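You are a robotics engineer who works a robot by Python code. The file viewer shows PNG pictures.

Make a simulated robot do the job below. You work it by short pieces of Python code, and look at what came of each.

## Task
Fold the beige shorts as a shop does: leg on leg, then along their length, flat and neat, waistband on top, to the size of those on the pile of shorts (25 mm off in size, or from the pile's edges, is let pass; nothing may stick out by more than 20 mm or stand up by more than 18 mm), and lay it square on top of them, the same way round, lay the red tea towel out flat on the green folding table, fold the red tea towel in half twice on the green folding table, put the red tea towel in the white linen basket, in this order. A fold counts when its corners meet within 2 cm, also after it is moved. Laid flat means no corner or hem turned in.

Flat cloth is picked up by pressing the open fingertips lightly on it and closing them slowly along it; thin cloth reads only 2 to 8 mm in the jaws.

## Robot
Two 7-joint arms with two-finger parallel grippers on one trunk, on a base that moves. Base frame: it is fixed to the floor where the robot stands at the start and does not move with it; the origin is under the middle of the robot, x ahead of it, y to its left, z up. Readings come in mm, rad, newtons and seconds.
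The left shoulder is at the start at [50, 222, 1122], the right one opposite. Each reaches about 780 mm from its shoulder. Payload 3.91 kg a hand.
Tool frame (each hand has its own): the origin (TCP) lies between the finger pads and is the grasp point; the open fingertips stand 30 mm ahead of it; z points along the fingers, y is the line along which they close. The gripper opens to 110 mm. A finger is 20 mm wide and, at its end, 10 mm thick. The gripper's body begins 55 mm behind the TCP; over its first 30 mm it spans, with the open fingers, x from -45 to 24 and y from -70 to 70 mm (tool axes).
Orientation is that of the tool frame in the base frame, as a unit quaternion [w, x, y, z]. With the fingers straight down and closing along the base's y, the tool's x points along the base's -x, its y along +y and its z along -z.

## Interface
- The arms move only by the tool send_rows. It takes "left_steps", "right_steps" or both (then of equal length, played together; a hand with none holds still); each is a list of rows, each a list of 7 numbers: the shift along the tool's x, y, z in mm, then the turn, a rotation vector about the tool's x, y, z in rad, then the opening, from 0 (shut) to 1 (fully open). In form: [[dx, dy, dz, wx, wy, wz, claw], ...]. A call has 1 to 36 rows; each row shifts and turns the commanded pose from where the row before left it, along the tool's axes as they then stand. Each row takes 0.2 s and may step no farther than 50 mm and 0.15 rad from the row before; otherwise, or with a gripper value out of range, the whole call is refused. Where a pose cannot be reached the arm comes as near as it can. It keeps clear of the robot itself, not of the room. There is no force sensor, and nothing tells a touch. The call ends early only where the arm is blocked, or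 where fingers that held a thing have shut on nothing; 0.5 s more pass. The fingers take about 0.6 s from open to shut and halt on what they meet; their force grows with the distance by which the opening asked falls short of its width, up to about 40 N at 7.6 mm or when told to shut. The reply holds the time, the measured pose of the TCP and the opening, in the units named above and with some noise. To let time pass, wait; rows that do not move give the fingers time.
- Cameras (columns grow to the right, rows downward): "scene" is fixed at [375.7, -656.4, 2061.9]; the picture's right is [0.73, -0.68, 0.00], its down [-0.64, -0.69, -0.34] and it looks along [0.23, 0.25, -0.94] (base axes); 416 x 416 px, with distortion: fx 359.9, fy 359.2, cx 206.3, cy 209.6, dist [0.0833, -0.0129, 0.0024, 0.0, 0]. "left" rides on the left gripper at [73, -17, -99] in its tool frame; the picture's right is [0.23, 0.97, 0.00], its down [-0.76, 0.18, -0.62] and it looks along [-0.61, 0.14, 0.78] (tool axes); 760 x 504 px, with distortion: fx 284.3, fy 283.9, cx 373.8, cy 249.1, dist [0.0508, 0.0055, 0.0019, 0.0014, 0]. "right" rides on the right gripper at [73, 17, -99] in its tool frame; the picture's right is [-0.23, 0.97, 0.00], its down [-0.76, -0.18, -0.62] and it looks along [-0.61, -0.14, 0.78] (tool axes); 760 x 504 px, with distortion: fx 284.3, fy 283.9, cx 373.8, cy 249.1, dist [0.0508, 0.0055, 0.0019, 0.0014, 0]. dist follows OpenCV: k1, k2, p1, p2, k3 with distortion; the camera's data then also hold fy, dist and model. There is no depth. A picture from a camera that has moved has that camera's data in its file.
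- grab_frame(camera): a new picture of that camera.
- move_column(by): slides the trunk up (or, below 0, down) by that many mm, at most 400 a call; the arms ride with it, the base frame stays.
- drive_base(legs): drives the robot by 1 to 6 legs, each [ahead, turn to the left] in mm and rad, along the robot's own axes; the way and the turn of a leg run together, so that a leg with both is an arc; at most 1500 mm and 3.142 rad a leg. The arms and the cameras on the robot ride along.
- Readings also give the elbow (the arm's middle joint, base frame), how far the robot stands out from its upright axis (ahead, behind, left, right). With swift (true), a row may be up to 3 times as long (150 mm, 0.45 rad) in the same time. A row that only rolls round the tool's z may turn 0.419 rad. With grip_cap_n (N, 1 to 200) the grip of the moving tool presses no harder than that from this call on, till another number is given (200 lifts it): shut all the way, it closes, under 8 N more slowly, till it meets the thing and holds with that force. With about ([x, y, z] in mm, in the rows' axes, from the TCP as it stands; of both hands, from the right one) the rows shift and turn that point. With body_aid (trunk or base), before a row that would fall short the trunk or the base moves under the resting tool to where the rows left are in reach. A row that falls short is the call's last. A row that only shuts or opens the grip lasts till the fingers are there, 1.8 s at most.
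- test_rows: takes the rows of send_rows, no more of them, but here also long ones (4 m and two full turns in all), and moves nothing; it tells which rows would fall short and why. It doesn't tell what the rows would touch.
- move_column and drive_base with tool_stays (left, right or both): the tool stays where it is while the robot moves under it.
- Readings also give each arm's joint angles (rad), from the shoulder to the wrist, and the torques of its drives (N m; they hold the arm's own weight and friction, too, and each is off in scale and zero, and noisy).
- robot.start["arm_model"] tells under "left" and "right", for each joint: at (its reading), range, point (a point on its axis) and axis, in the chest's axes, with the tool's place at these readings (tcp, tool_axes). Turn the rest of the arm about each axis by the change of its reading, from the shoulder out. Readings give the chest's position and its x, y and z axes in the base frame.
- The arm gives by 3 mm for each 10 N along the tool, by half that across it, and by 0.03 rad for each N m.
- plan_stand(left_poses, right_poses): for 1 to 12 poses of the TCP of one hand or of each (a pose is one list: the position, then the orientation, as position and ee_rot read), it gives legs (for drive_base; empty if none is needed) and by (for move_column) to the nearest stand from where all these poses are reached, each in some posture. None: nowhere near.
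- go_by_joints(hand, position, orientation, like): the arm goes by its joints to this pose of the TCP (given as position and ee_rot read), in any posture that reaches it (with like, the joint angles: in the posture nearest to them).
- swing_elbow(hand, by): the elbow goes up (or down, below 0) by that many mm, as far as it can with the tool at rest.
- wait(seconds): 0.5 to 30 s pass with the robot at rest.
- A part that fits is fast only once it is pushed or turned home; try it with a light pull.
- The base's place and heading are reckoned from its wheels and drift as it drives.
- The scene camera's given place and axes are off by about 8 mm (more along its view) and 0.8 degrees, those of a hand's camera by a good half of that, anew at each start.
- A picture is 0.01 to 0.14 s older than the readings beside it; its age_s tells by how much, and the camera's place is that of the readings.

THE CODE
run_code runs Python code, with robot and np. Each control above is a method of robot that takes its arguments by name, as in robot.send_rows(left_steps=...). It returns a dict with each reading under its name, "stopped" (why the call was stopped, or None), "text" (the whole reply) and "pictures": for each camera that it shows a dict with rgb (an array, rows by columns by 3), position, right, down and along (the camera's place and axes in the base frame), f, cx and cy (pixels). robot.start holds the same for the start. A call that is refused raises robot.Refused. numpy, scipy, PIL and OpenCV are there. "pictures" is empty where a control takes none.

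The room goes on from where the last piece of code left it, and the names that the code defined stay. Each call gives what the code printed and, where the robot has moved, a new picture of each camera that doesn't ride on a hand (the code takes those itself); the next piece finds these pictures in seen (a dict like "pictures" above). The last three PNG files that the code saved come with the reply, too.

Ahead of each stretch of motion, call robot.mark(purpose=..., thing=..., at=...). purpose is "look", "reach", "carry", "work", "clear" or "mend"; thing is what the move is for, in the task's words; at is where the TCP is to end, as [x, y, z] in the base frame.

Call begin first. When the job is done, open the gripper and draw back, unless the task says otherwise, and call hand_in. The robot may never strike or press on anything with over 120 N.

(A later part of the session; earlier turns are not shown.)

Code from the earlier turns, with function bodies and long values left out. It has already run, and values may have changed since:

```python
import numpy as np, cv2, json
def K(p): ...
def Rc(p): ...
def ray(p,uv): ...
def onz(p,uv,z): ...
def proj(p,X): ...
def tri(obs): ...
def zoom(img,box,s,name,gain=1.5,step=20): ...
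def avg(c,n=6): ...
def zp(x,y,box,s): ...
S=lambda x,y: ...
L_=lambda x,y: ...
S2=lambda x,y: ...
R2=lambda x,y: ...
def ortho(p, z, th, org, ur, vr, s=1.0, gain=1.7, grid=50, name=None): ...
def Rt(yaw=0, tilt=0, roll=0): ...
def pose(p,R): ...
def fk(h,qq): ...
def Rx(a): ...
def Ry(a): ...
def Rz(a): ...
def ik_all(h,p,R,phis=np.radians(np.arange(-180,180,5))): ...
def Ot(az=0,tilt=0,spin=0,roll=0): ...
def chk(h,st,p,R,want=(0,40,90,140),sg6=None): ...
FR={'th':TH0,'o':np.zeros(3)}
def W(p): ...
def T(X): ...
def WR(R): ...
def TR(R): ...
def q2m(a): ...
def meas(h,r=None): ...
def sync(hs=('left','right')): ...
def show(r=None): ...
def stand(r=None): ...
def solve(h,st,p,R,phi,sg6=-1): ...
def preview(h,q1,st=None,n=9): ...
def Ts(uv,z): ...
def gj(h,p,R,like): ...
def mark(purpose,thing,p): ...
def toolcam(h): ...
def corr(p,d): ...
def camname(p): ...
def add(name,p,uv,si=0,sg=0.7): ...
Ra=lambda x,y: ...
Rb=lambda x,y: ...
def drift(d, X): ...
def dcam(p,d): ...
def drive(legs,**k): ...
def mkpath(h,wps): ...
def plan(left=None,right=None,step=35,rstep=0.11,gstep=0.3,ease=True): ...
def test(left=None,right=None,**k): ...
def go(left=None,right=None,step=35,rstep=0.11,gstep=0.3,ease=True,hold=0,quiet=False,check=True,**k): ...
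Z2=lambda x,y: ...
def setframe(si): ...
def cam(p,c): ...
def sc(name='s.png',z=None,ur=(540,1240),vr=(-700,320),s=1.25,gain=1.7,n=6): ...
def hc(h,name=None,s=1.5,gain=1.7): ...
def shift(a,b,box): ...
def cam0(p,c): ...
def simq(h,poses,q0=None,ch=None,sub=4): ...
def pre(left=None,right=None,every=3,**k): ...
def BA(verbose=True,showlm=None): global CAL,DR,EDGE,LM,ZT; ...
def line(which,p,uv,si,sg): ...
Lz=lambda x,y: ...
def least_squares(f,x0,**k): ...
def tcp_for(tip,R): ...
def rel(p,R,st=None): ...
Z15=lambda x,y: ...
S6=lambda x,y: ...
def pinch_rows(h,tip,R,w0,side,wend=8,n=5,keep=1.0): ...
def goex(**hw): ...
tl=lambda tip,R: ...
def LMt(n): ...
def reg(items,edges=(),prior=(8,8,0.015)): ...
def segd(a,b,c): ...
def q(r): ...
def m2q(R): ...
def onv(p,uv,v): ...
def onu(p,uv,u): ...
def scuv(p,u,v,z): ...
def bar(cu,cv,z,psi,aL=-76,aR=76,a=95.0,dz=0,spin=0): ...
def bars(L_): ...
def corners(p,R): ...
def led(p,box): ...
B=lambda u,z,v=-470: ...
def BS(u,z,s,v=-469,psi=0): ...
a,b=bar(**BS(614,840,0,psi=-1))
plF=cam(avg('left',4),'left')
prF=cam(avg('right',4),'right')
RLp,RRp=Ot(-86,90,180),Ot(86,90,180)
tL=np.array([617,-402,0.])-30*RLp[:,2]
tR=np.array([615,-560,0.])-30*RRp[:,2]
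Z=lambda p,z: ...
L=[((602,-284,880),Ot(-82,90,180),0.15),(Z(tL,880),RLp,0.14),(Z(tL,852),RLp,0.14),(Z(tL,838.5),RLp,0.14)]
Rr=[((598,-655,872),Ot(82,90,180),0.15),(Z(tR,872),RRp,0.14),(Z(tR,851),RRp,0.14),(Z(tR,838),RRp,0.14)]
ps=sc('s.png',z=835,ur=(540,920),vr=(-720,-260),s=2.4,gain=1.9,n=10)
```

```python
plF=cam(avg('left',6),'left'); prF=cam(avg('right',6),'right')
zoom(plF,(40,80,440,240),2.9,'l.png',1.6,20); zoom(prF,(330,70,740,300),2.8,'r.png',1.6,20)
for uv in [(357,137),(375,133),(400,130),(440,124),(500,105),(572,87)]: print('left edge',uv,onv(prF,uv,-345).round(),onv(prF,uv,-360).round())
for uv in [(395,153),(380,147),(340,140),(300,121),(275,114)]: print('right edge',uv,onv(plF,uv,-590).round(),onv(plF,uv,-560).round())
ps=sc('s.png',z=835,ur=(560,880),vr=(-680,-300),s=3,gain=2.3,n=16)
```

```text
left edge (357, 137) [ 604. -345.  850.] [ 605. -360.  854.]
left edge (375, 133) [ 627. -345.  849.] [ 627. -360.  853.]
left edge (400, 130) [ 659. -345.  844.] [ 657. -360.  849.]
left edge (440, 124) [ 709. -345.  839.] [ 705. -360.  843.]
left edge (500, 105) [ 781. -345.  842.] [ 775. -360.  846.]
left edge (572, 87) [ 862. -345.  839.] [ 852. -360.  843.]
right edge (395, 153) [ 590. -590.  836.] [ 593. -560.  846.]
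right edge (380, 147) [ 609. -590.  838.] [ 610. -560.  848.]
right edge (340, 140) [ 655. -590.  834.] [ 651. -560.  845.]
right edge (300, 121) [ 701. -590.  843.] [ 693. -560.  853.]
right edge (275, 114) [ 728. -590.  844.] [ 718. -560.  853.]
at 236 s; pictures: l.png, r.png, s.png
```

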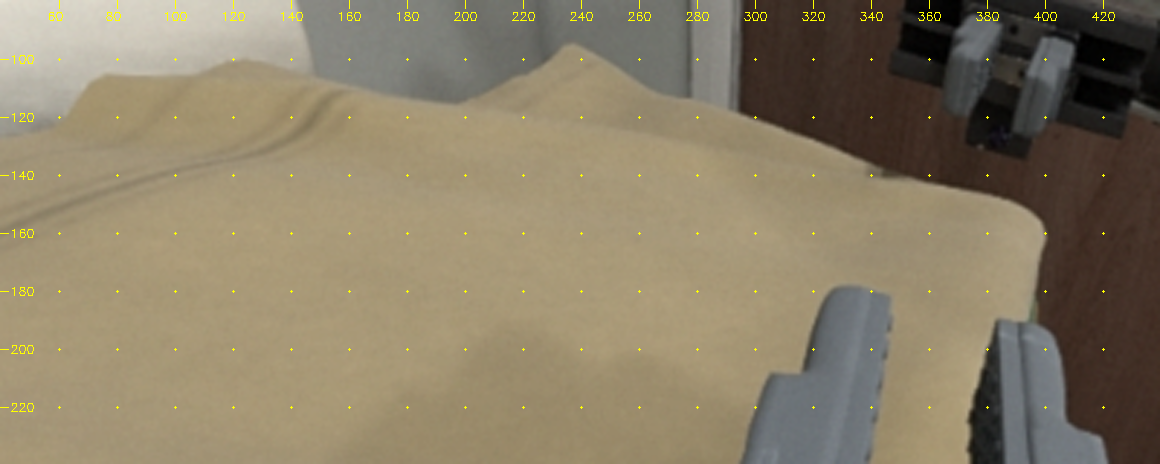

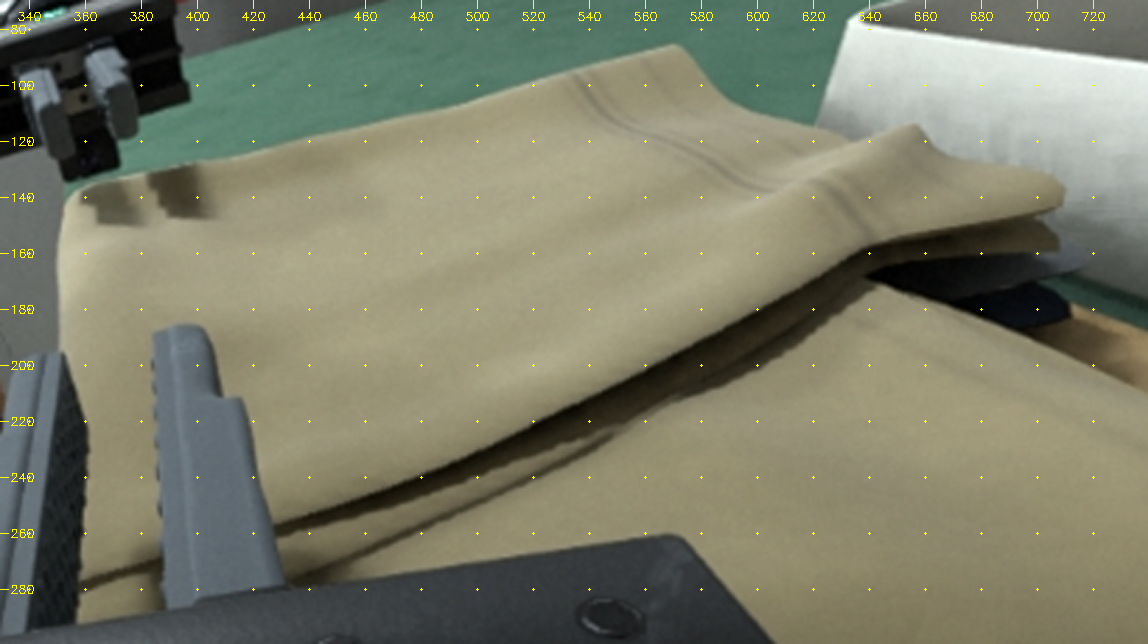

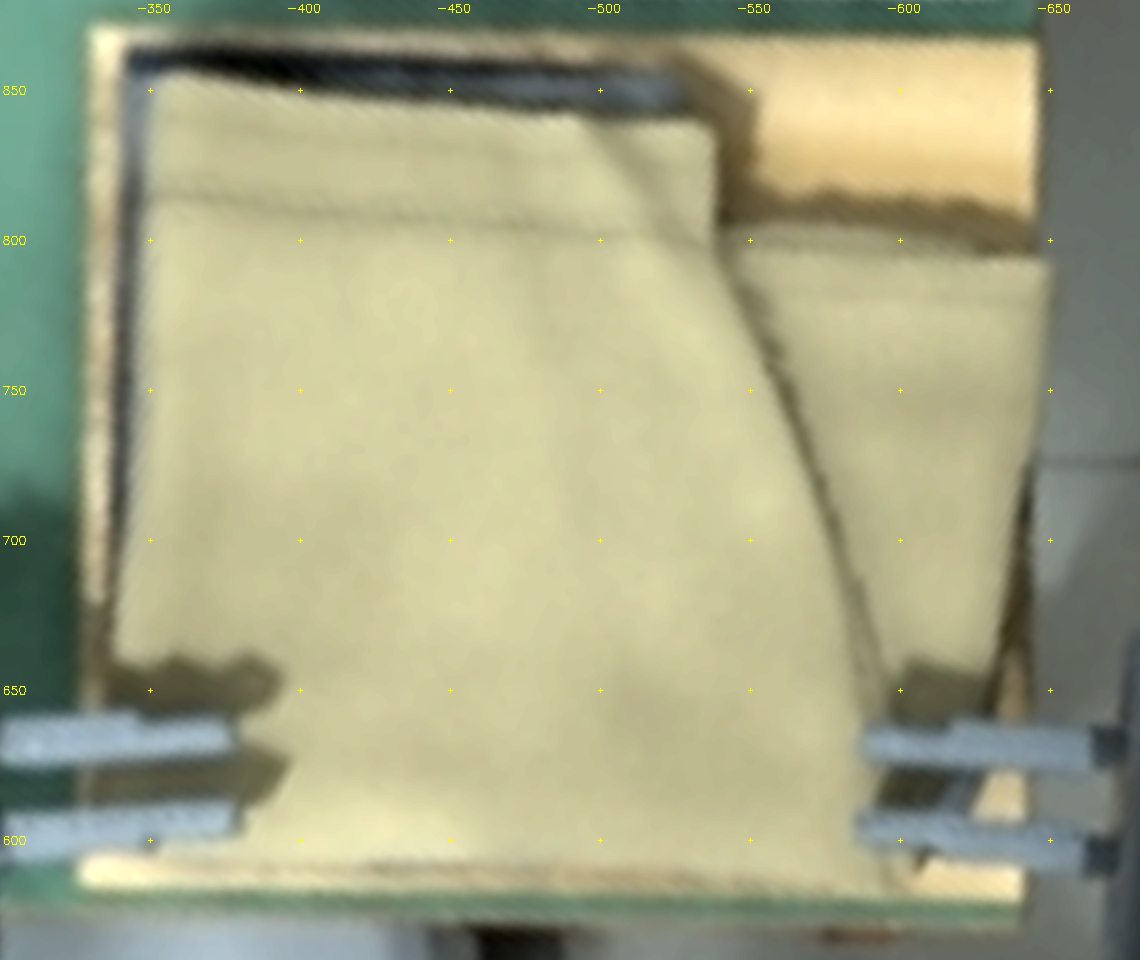

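```python
print('height at shadow ends',tri([(ps,scuv(ps,620,-396,835)),(prF,(382,150))]),tri([(ps,scuv(ps,652,-392,835)),(prF,(406,147))]))
RI=Ot(86,52,180); RI2=Ot(55,48,180)
tL=np.array([613,-398,0.])-30*RLp[:,2]
L=[(Z(tL,878),RLp,0.09),(Z(tL,858),RLp,0.09),(Z(tL,837.5),RLp,0.09)]
Rr=[(tcp_for((612,-520,895),Ot(86,66,180)),Ot(86,66,180),0.0),(tcp_for((609,-432,868),RI),RI,0.0),(tcp_for((609,-428,848),RI),RI,0.0)]
pre(L,Rr,every=4,step=22)
out,poses=plan(L,Rr,step=22)
print([int(corners(T(p),Rz(-FR['th'])@R)[:8,2].min()) for p,R,g in poses['right']])
```

```text
height at shadow ends (array([ 625.008, -396.869,  843.389]), [5.6, 5.6]) (array([ 654.787, -392.596,  838.503]), [3.1, 3.1])
l 0 tcp [ 614. -355.  882.] wr [ 601. -166.  882.] elb [ 318. -215.  853.] [ 0.21  0.3   0.16  1.47  1.84 -1.65  1.74] 0
l 4 tcp [ 611. -368.  877.] wr [ 598. -179.  877.] elb [ 314. -221.  850.] [ 0.2   0.28  0.15  1.5   1.83 -1.63  1.73] 0
l 8 tcp [ 611. -368.  861.] wr [ 598. -179.  861.] elb [ 313. -223.  849.] [ 0.19  0.27  0.14  1.45  1.82 -1.64  1.68] 0
l 10 tcp [ 611. -368.  838.] wr [ 598. -179.  838.] elb [ 313. -225.  849.] [ 0.19  0.27  0.13  1.37  1.81 -1.65  1.6 ] 0
r 0 tcp [ 613. -602.  885.] wr [ 599. -791.  895.] elb [ 317. -836.  857.] [ 0.28  0.3  -0.22  1.55  1.82 -1.34  1.79] 0
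r 4 tcp [ 610. -536.  916.] wr [ 598. -708.  996.] elb [ 367. -838.  882.] [ 0.49  0.32 -0.48  1.77  1.42 -1.29  2.28] 0
r 8 tcp [ 608. -453.  897.] wr [ 597. -605. 1011.] elb [ 405. -786.  894.] [ 0.62  0.15 -0.7   1.69  1.13 -1.3   2.5 ] 0
r 10 tcp [ 608. -446.  874.] wr [ 597. -595.  991.] elb [ 400. -781.  890.] [ 0.6   0.13 -0.74  1.64  1.1  -1.27  2.47] 0
11 rows: every row is in reach
[842, 862, 879, 891, 898, 900, 899, 897, 894, 882, 872]
at 236 s; pictures: scene
```

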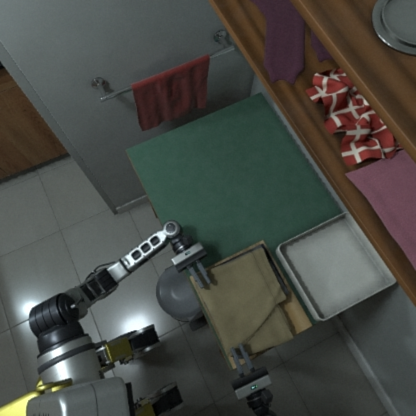

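```python
mark('work','beige shorts',tcp_for((607,-585,830),RI))
Ll=L+[(Z(tL,837.5),RLp,0.09)]*4
Rr2=Rr+[(tcp_for((608,-432,830.5),RI),RI,0.0),(tcp_for((607,-500,830),RI),RI,0.0),(tcp_for((605,-580,829),RI),RI,0.0),(tcp_for((608,-590,862),RI),RI,0.0)]
go(Ll,Rr2,step=17)
ps=sc('s.png',z=835,ur=(560,880),vr=(-680,-300),s=3,gain=2.0,n=12)
pl=hc('left','l.png'); pr=hc('right','r.png')
```

```text
25 rows
t 242.0 base [ 178. -522.] -2.0 chest z 1126.0
left [ 610.4 -366.6  842.1] err [-0.5  1.4  4.6] 0.4 w 9.3 elb [ 312. -223.  849.] q [ 0.19  0.27  0.13  1.38  1.81 -1.64  1.61]
right [ 607.  -607.7  888.1] err [0.3 0.1 0.1] 0.3 w 0.0 elb [ 360. -887.  902.] q [ 0.5   0.5  -0.48  1.8   1.42 -1.4   2.28]
at 242 s; pictures: scene, s.png, l.png, r.png
```

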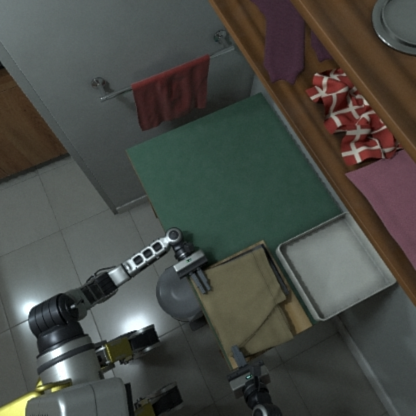

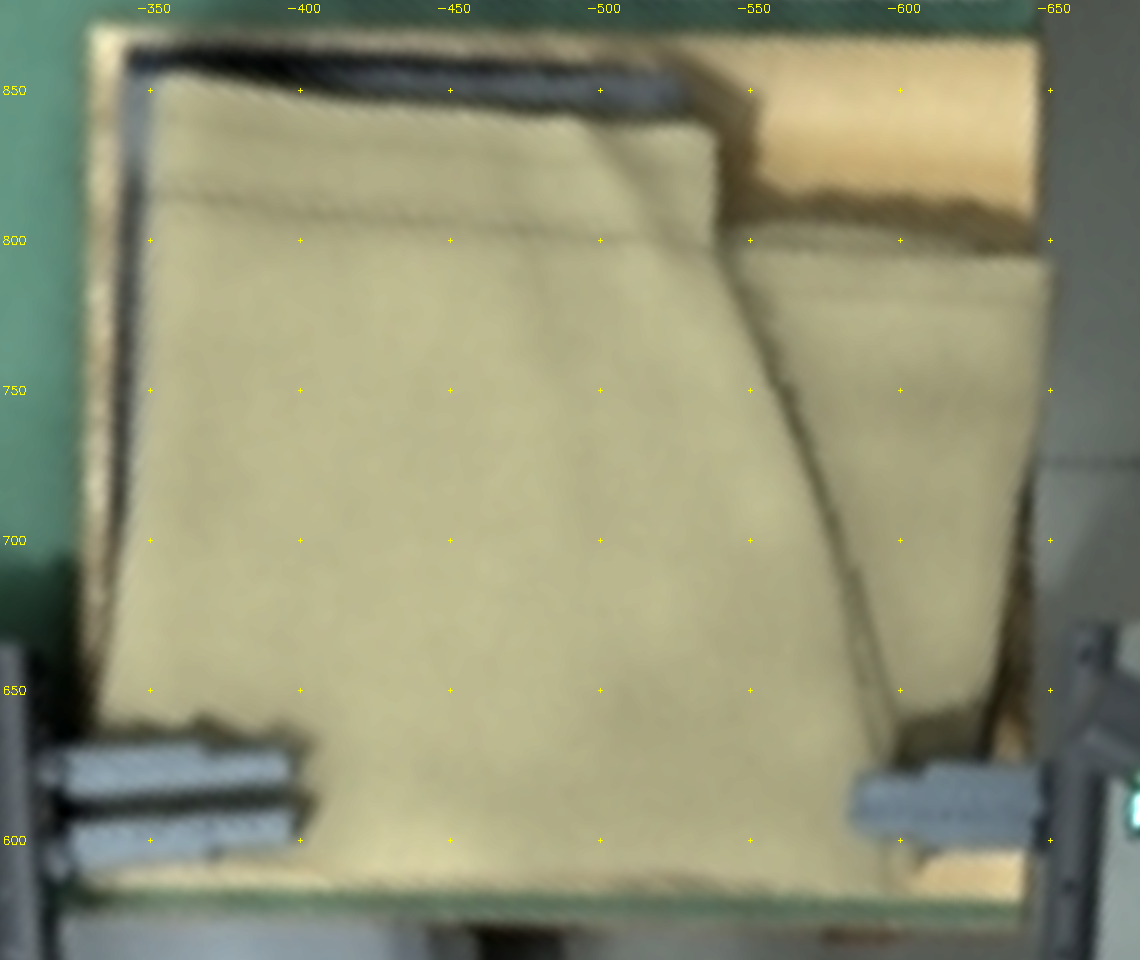

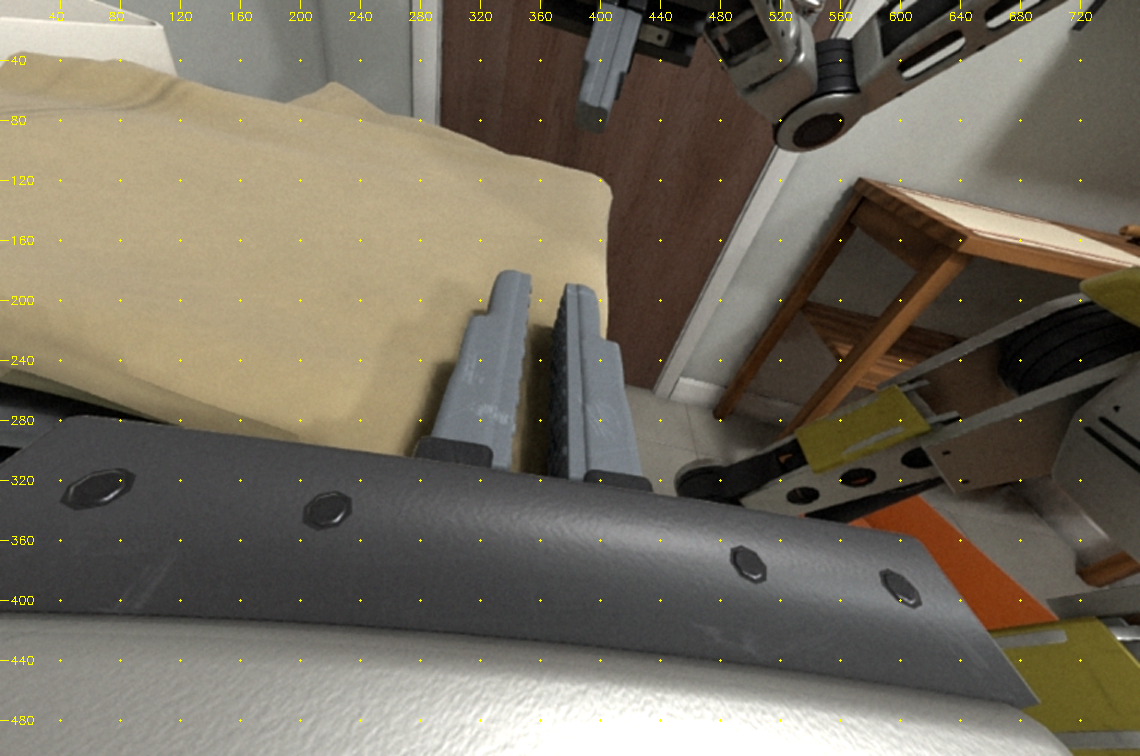

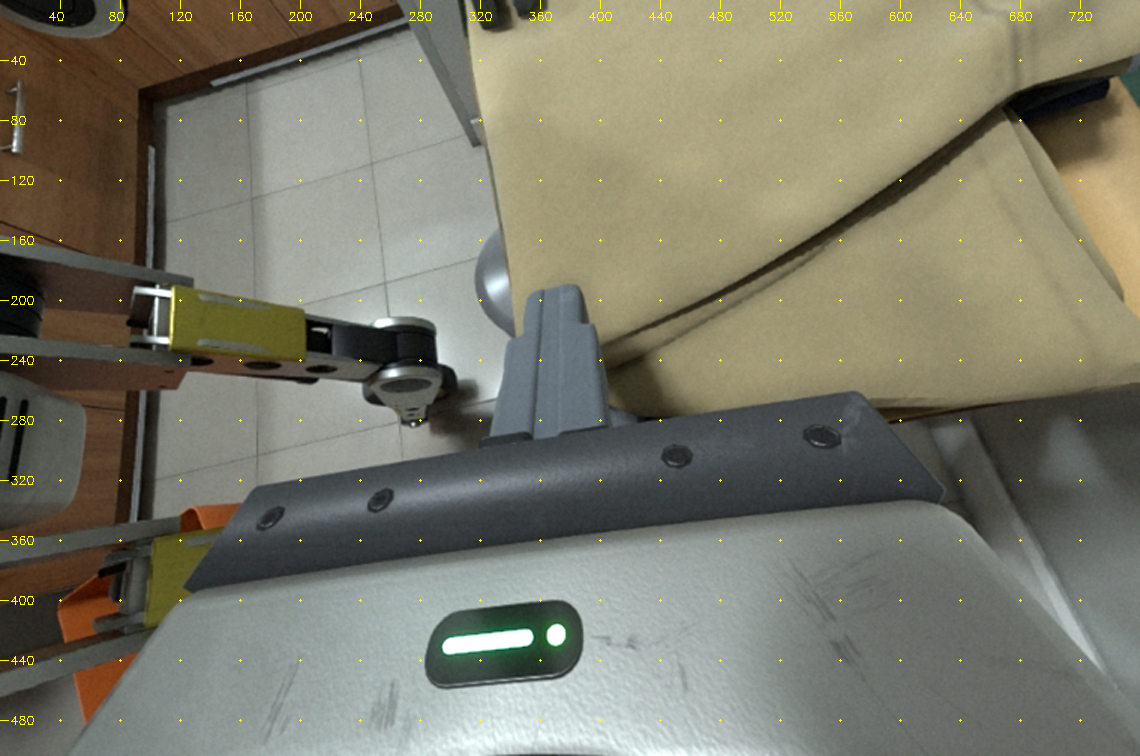

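```python
RLq=Ot(-86,90,180)
tq=lambda u,v,z:np.array([u,v,z],float)-30*RLq[:,2]
mark('reach','beige shorts',tq(603,-308,834))
go([(tq(613,-396,866),RLq,0.09),(tq(606,-325,870),RLq,0.08),(tq(603,-306,850),RLq,0.08),(tq(603,-306,834),RLq,0.08)],None,step=22,hold=1)
ps=sc('s.png',z=835,ur=(560,880),vr=(-680,-300),s=3,gain=2.0,n=12)
pl=hc('left','l.png'); pr=hc('right','r.png')
```

```text
9 rows
t 243.9 base [ 178. -522.] -2.0 chest z 1125.4
left [ 600.3 -275.4  834. ] err [-0.6  0.7  0. ] 0.2 w 9.2 elb [ 314. -175.  868.] q [ 0.21  0.45  0.19  1.2   1.95 -1.78  1.52]
right [ 607.6 -607.6  888. ] err [0.9 0.2 0. ] 0.3 w 0.0 elb [ 360. -886.  901.] q [ 0.51  0.5  -0.48  1.8   1.42 -1.4   2.28]
at 244 s; pictures: scene, s.png, l.png, r.png
```

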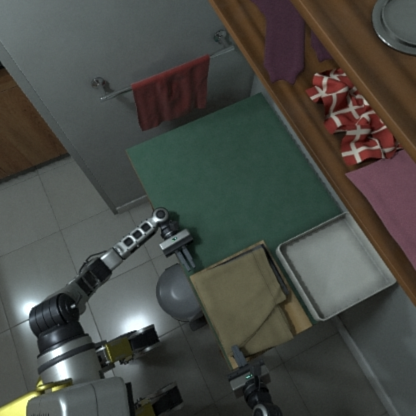

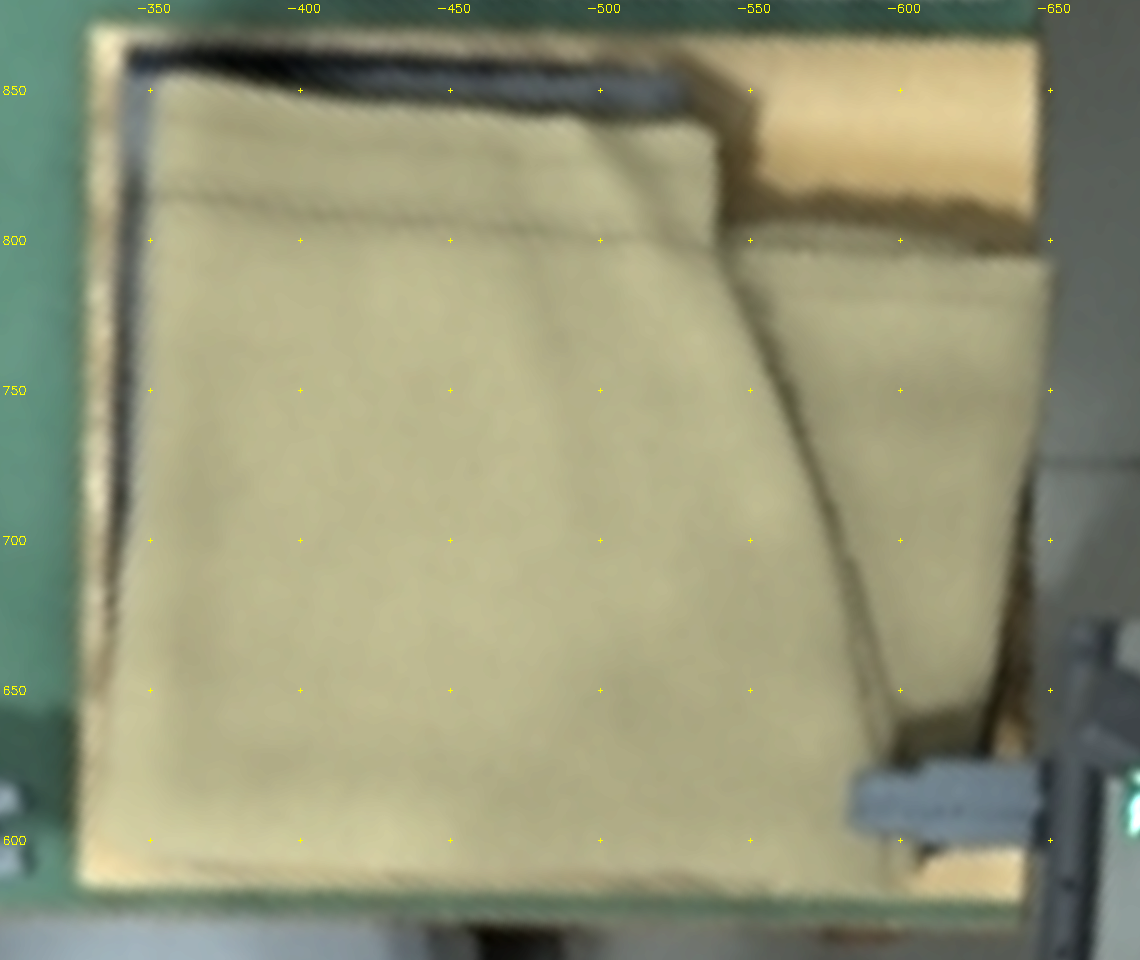

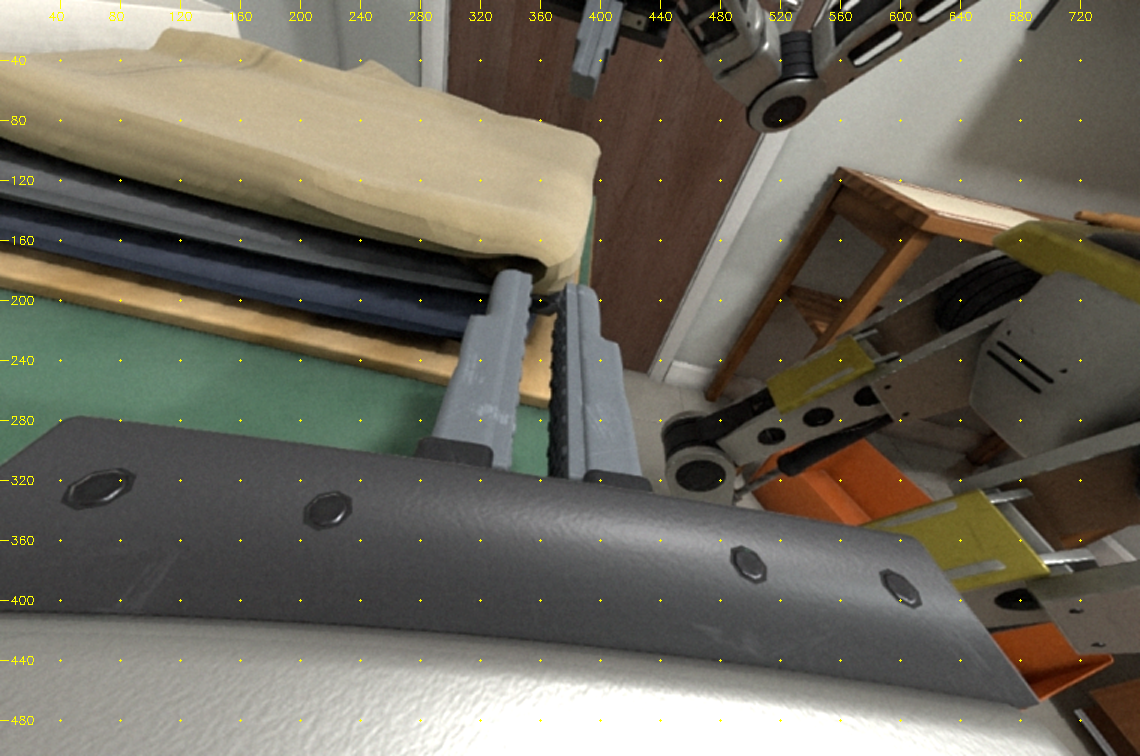

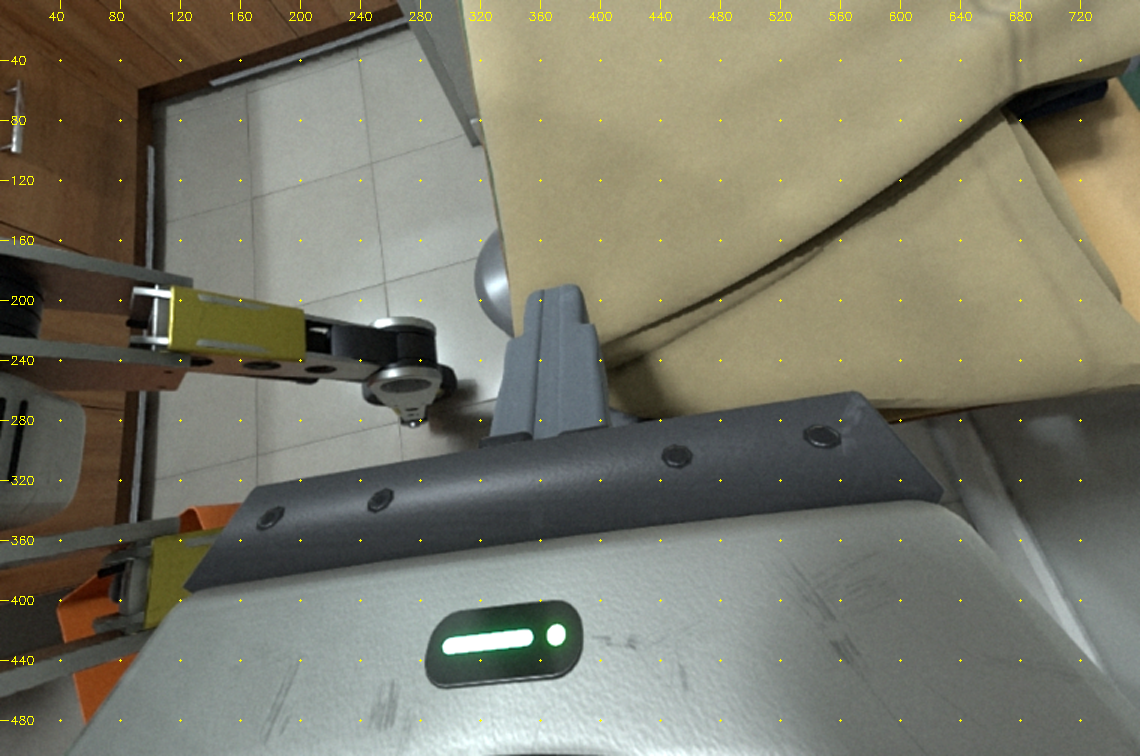

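```python
pl=cam(avg('left',4),'left'); zoom(pl,(220,100,420,240),5.5,'l0.png',1.6,10)
for uv in [(355,172),(330,168),(300,163),(340,148),(372,190),(384,170),(360,196),(365,205)]: print(uv,[onv(pl,uv,v).round().tolist() for v in (-329,-338,-347)])
```

```text
(355, 172) [[609.0, -329.0, 838.0], [609.0, -338.0, 833.0], [610.0, -347.0, 829.0]]
(330, 168) [[622.0, -329.0, 836.0], [623.0, -338.0, 832.0], [625.0, -347.0, 828.0]]
(300, 163) [[638.0, -329.0, 835.0], [640.0, -338.0, 831.0], [642.0, -347.0, 826.0]]
(340, 148) [[619.0, -329.0, 848.0], [620.0, -338.0, 845.0], [621.0, -347.0, 841.0]]
(372, 190) [[598.0, -329.0, 830.0], [597.0, -338.0, 825.0], [597.0, -347.0, 821.0]]
(384, 170) [[594.0, -329.0, 843.0], [594.0, -338.0, 839.0], [593.0, -347.0, 835.0]]
(360, 196) [[603.0, -329.0, 824.0], [604.0, -338.0, 819.0], [604.0, -347.0, 815.0]]
(365, 205) [[600.0, -329.0, 820.0], [599.0, -338.0, 814.0], [599.0, -347.0, 809.0]]
at 244 s; pictures: l0.png
```

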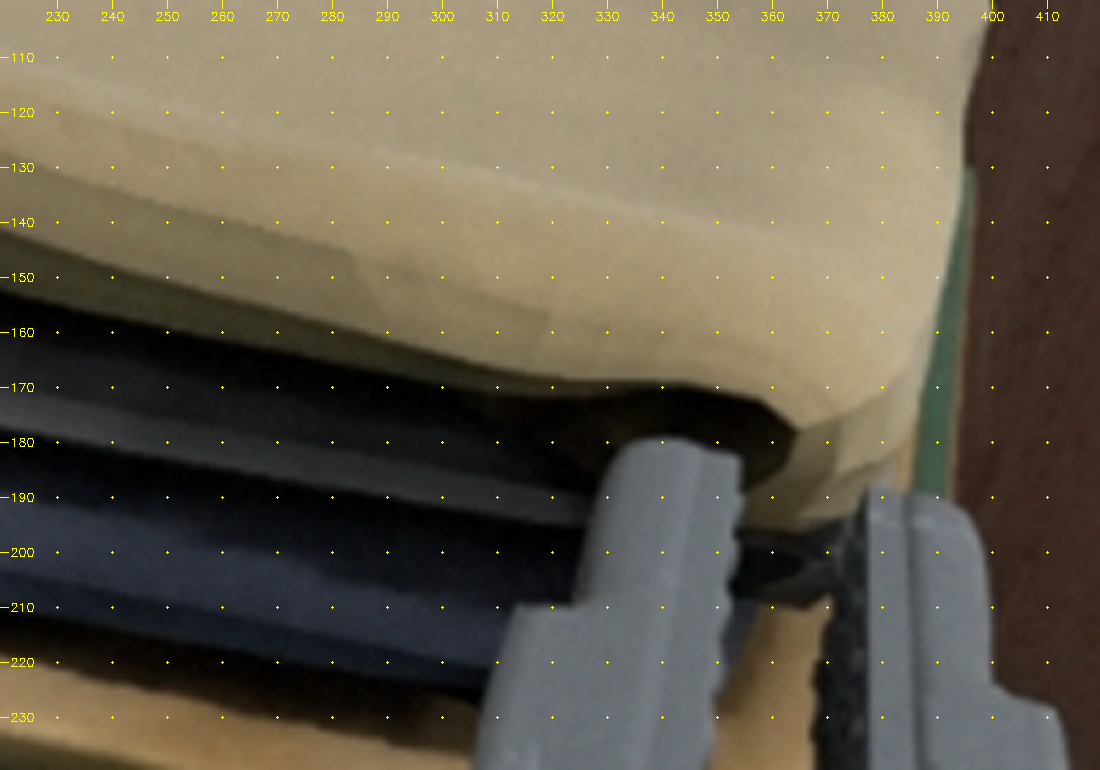

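```python
mark('work','beige shorts',tq(606,-344,835))
go([(tq(603,-324,835),RLq,0.0),(tq(606,-345,835),RLq,0.0)],None,step=7,gstep=0.04,hold=1)
ps=sc('s.png',z=835,ur=(560,880),vr=(-680,-300),s=3,gain=2.0,n=12)
pl=hc('left','l.png'); pr=hc('right','r.png')
```

```text
8 rows
t 245.6 base [ 178. -522.] -2.0 chest z 1125.4
left [ 602.9 -314.4  834.8] err [-1.   0.6 -0.2] 0.2 w 0.0 elb [ 309. -191.  859.] q [ 0.18  0.39  0.16  1.3   1.91 -1.71  1.55]
right [ 607.5 -607.5  888. ] err [0.7 0.2 0. ] 0.3 w 0.0 elb [ 360. -886.  901.] q [ 0.51  0.5  -0.48  1.8   1.42 -1.4   2.28]
at 246 s; pictures: scene, s.png, l.png, r.png
```

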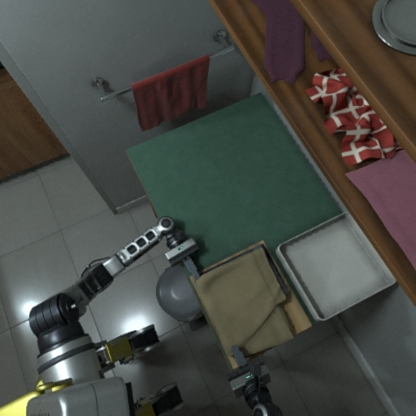

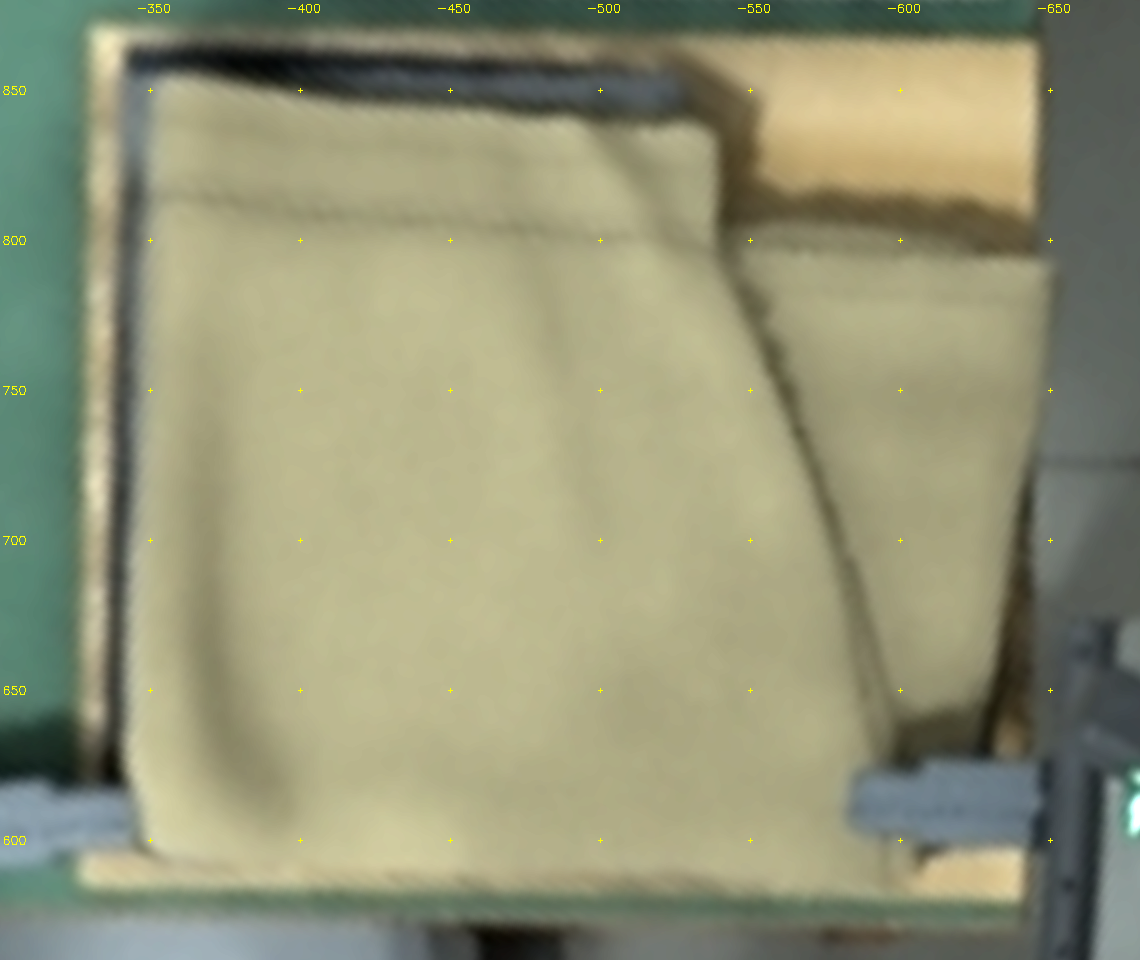

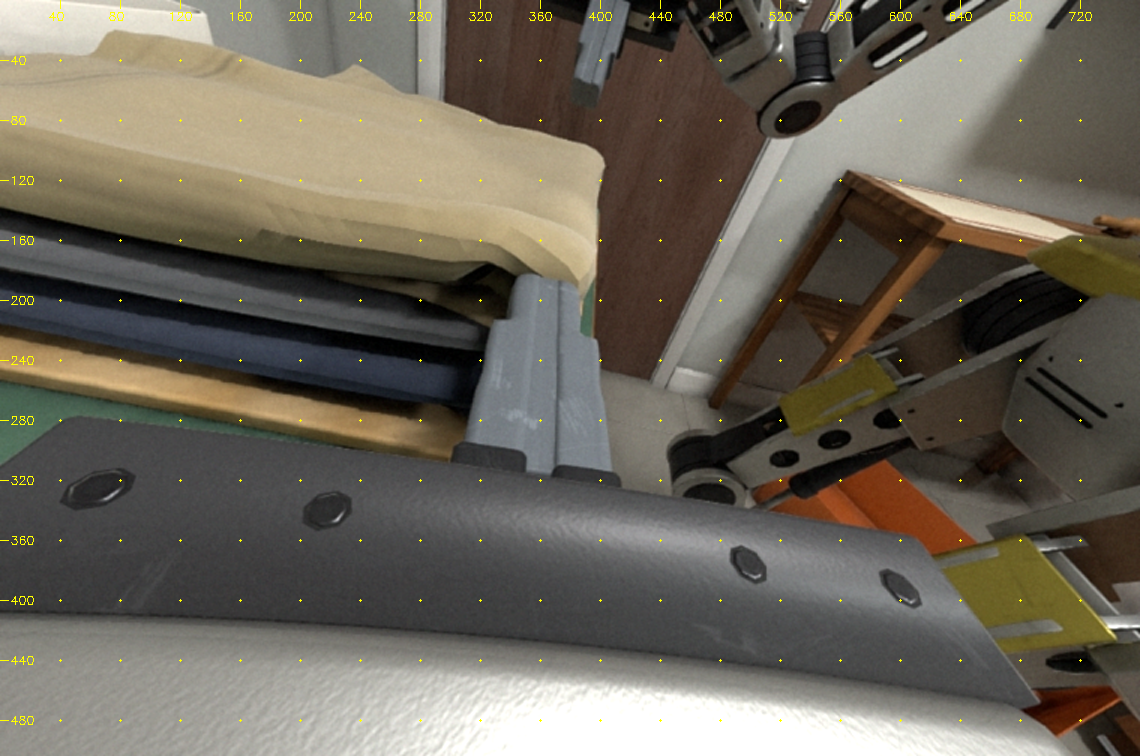

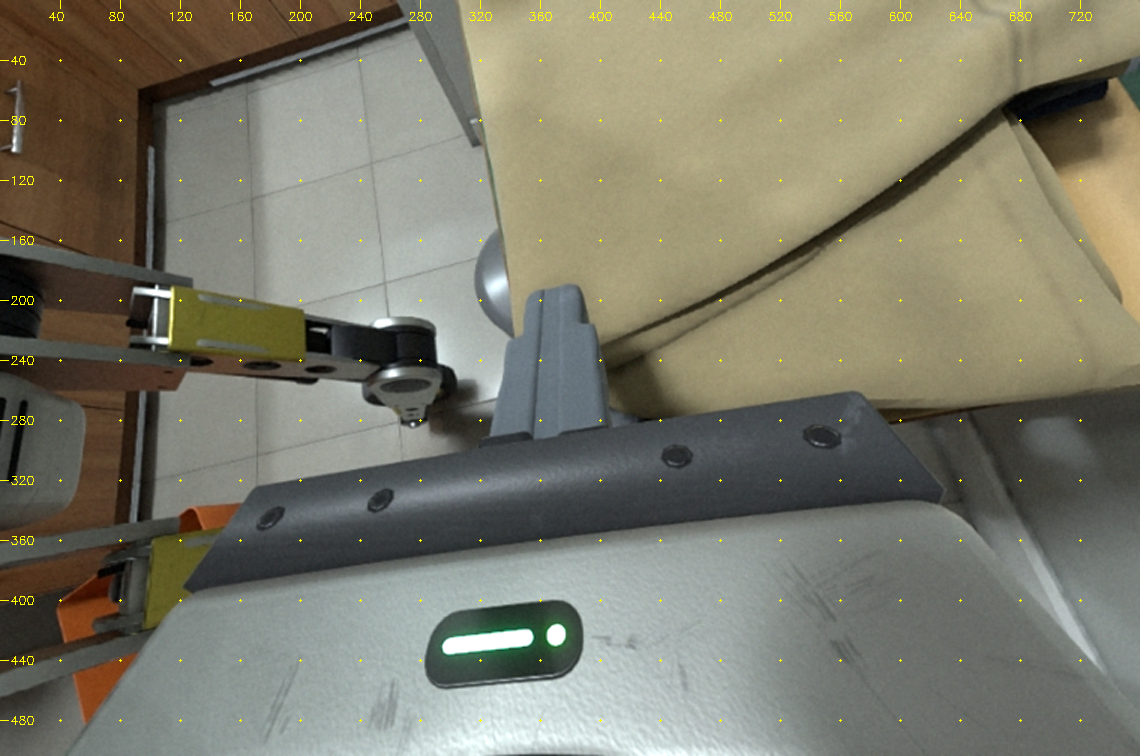

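```python
mark('clear','beige shorts',tq(603,-310,836))
go([(tq(603,-310,836),RLq,0.0)],None,step=14,hold=2)
ps=sc('s.png',z=835,ur=(560,880),vr=(-680,-300),s=3,gain=2.0,n=16)
pl=cam(avg('left',4),'left'); zoom(pl,(100,60,440,240),3.4,'l.png',1.6,20)
pr=hc('right','r.png')
```

```text
6 rows
t 246.9 base [ 178. -522.] -2.0 chest z 1125.4
left [ 599.9 -279.2  836.1] err [-1.   0.8  0.1] 0.2 w 0.0 elb [ 312. -175.  867.] q [ 0.2   0.44  0.19  1.22  1.95 -1.78  1.52]
right [ 607.5 -607.6  888. ] err [0.8 0.1 0. ] 0.3 w 0.0 elb [ 360. -886.  901.] q [ 0.51  0.5  -0.48  1.8   1.42 -1.4   2.28]
at 247 s; pictures: scene, s.png, l.png, r.png
```

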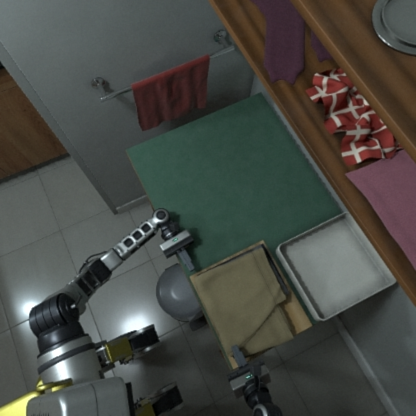

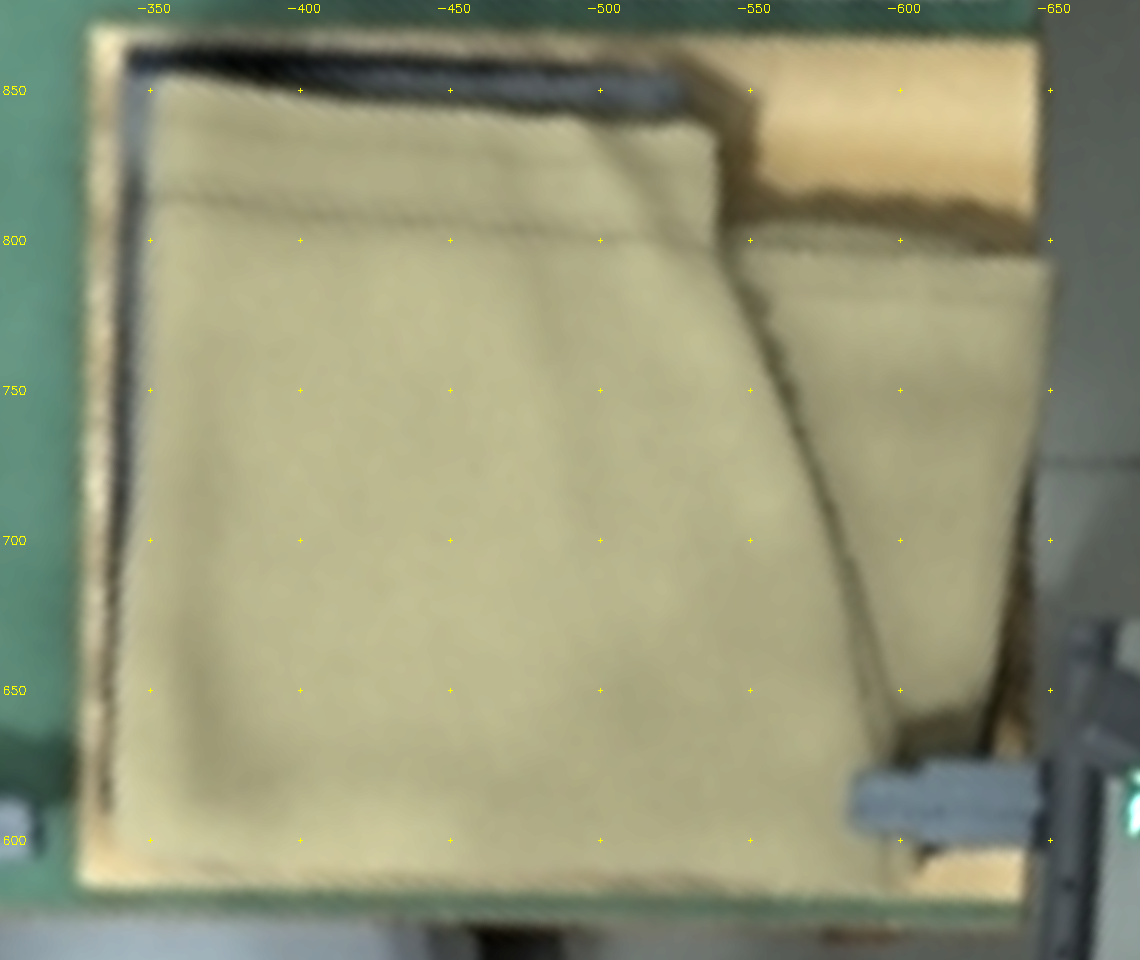

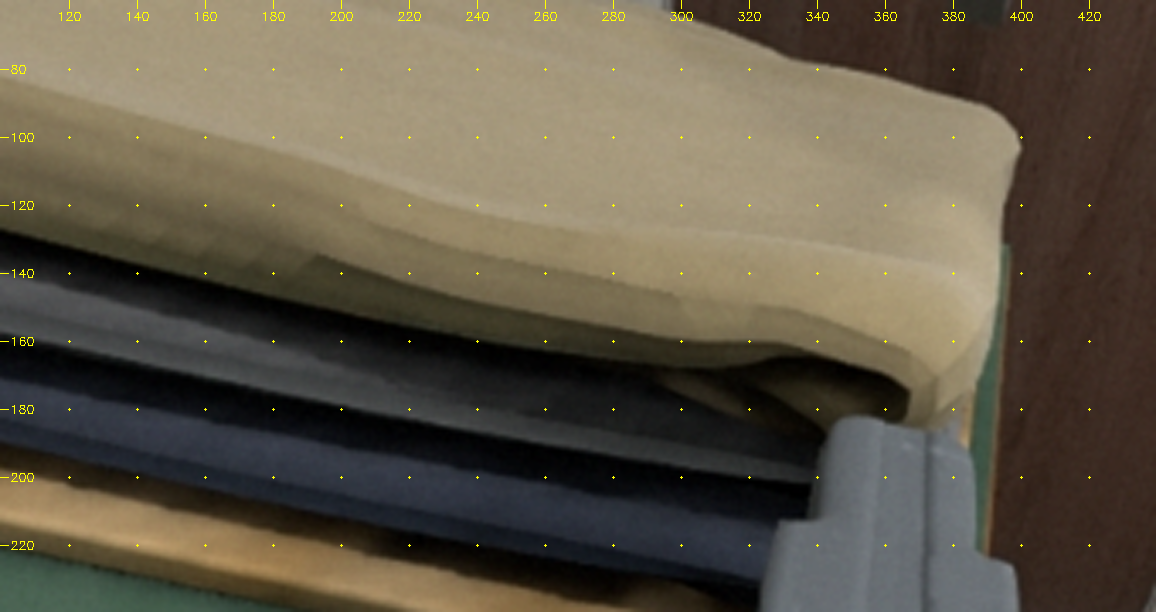

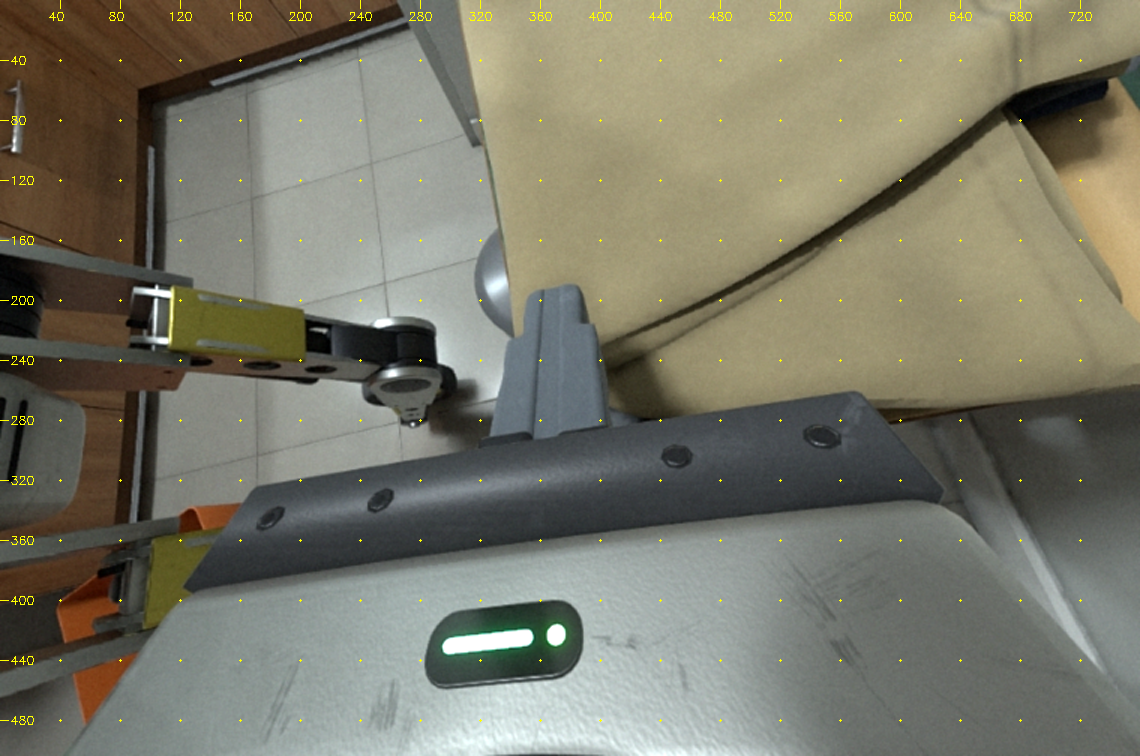

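```python
for uv in [(330,129),(280,127),(240,121),(180,103)]: print(uv,[onv(pl,uv,v).round().tolist() for v in (-346,-354)])
L=[(tq(610,-316,874),RLq,0.15),(tq(621,-388,876),RLq,0.22),(tq(621,-391,861),RLq,0.22),(tq(621,-399,838),RLq,0.22)]
Rr=[(tcp_for((680,-560,885),Ot(72,50,180)),Ot(72,50,180),0.0),(tcp_for((812,-478,868),RI2),RI2,0.0),(tcp_for((819,-470,848),RI2),RI2,0.0),(tcp_for((820,-474,825.5),RI2),RI2,0.0)]
L+=[L[-1],L[-1]]
Rr+=[(tcp_for((825,-524,825),RI2),RI2,0.0),(tcp_for((822,-528,858),RI2),RI2,0.0)]
pre(L,Rr,every=5,step=22)
```

```text
(330, 129) [[626.0, -346.0, 854.0], [628.0, -354.0, 851.0]]
(280, 127) [[653.0, -346.0, 848.0], [655.0, -354.0, 845.0]]
(240, 121) [[673.0, -346.0, 845.0], [677.0, -354.0, 842.0]]
(180, 103) [[703.0, -346.0, 846.0], [708.0, -354.0, 843.0]]
l 0 tcp [ 602. -280.  844.] wr [589. -90. 844.] elb [ 314. -175.  868.] [ 0.21  0.45  0.19  1.24  1.95 -1.77  1.55] 0
l 5 tcp [ 611. -300.  875.] wr [ 597. -110.  875.] elb [ 317. -180.  867.] [ 0.22  0.43  0.18  1.36  1.96 -1.72  1.66] 0
l 10 tcp [ 619. -356.  876.] wr [ 606. -167.  876.] elb [ 320. -205.  857.] [ 0.22  0.34  0.11  1.44  1.88 -1.61  1.7 ] 0
l 15 tcp [ 619. -369.  838.] wr [ 606. -180.  838.] elb [ 320. -216.  853.] [ 0.22  0.3   0.08  1.33  1.85 -1.61  1.59] 0
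l 17 tcp [ 619. -369.  838.] wr [ 606. -180.  838.] elb [ 320. -216.  853.] [ 0.22  0.3   0.08  1.33  1.85 -1.61  1.59] 0
r 0 tcp [ 617. -603.  893.] wr [ 601. -752. 1011.] elb [ 367. -883.  903.] [ 0.53  0.48 -0.49  1.79  1.39 -1.39  2.33] 0
r 5 tcp [ 712. -555.  911.] wr [ 657. -689. 1034.] elb [ 427. -825.  924.] [ 0.75  0.27 -0.58  1.53  1.1  -1.28  2.58] 0
r 10 tcp [ 800. -494.  897.] wr [ 720. -611. 1024.] elb [ 472. -746.  965.] [ 0.95  0.01 -0.65  1.04  0.91 -1.08  2.66] 0
r 15 tcp [ 816. -537.  852.] wr [ 735. -653.  980.] elb [ 467. -759.  958.] [ 0.92  0.05 -0.61  0.92  0.98 -1.    2.48] 0
r 17 tcp [ 813. -541.  885.] wr [ 732. -657. 1012.] elb [ 470. -768.  963.] [ 0.94  0.08 -0.61  1.01  0.97 -1.08  2.56] 0
18 rows: every row is in reach
at 247 s; pictures: scene
```

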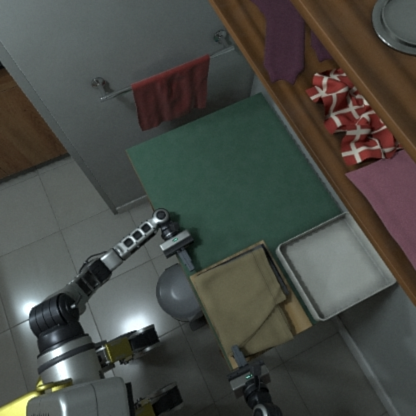

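```python
mark('work','beige shorts',tq(621,-399,838))
go(L,Rr,step=18,quiet=True); show()
mark('clear','beige shorts',tq(612,-330,880))
RV=Ot(70,66,180)
go([(tq(621,-398,866),RLq,0.22),(tq(612,-330,880),RLq,0.22)],[((770,-590,905),Ot(60,56,180),0.0),((700,-640,905),RV,0.0)],step=26)
ps=sc('s.png',z=835,ur=(560,880),vr=(-680,-300),s=3,gain=2.0,n=16)
pl=hc('left','l.png'); pr=hc('right','r.png')
```

```text
t 251.8 base [ 178. -522.] -2.0 chest z 1124.6
left [ 618.5 -368.7  840.5] err [-0.4  0.3  2.5] 0.1 w 24.1 elb [ 319. -215.  853.] q [ 0.22  0.31  0.07  1.34  1.86 -1.6   1.59]
right [ 813.8 -541.4  886.2] err [ 0.9 -0.3  1.1] 0.2 w 0.0 elb [ 471. -767.  963.] q [ 0.94  0.07 -0.6   1.01  0.97 -1.08  2.56]
7 rows
t 253.6 base [ 178. -522.] -2.0 chest z 1125.4
left [ 609.1 -299.1  879.8] err [-0.8  0.9 -0.2] 0.1 w 24.1 elb [ 315. -176.  868.] q [ 0.21  0.44  0.18  1.38  1.97 -1.71  1.68]
right [ 700.2 -640.1  905. ] err [ 0.2 -0.1  0. ] 0.3 w 0.0 elb [ 372. -869.  898.] q [ 0.53  0.42 -0.33  1.55  1.47 -1.2   2.19]
at 254 s; pictures: scene, s.png, l.png, r.png
```

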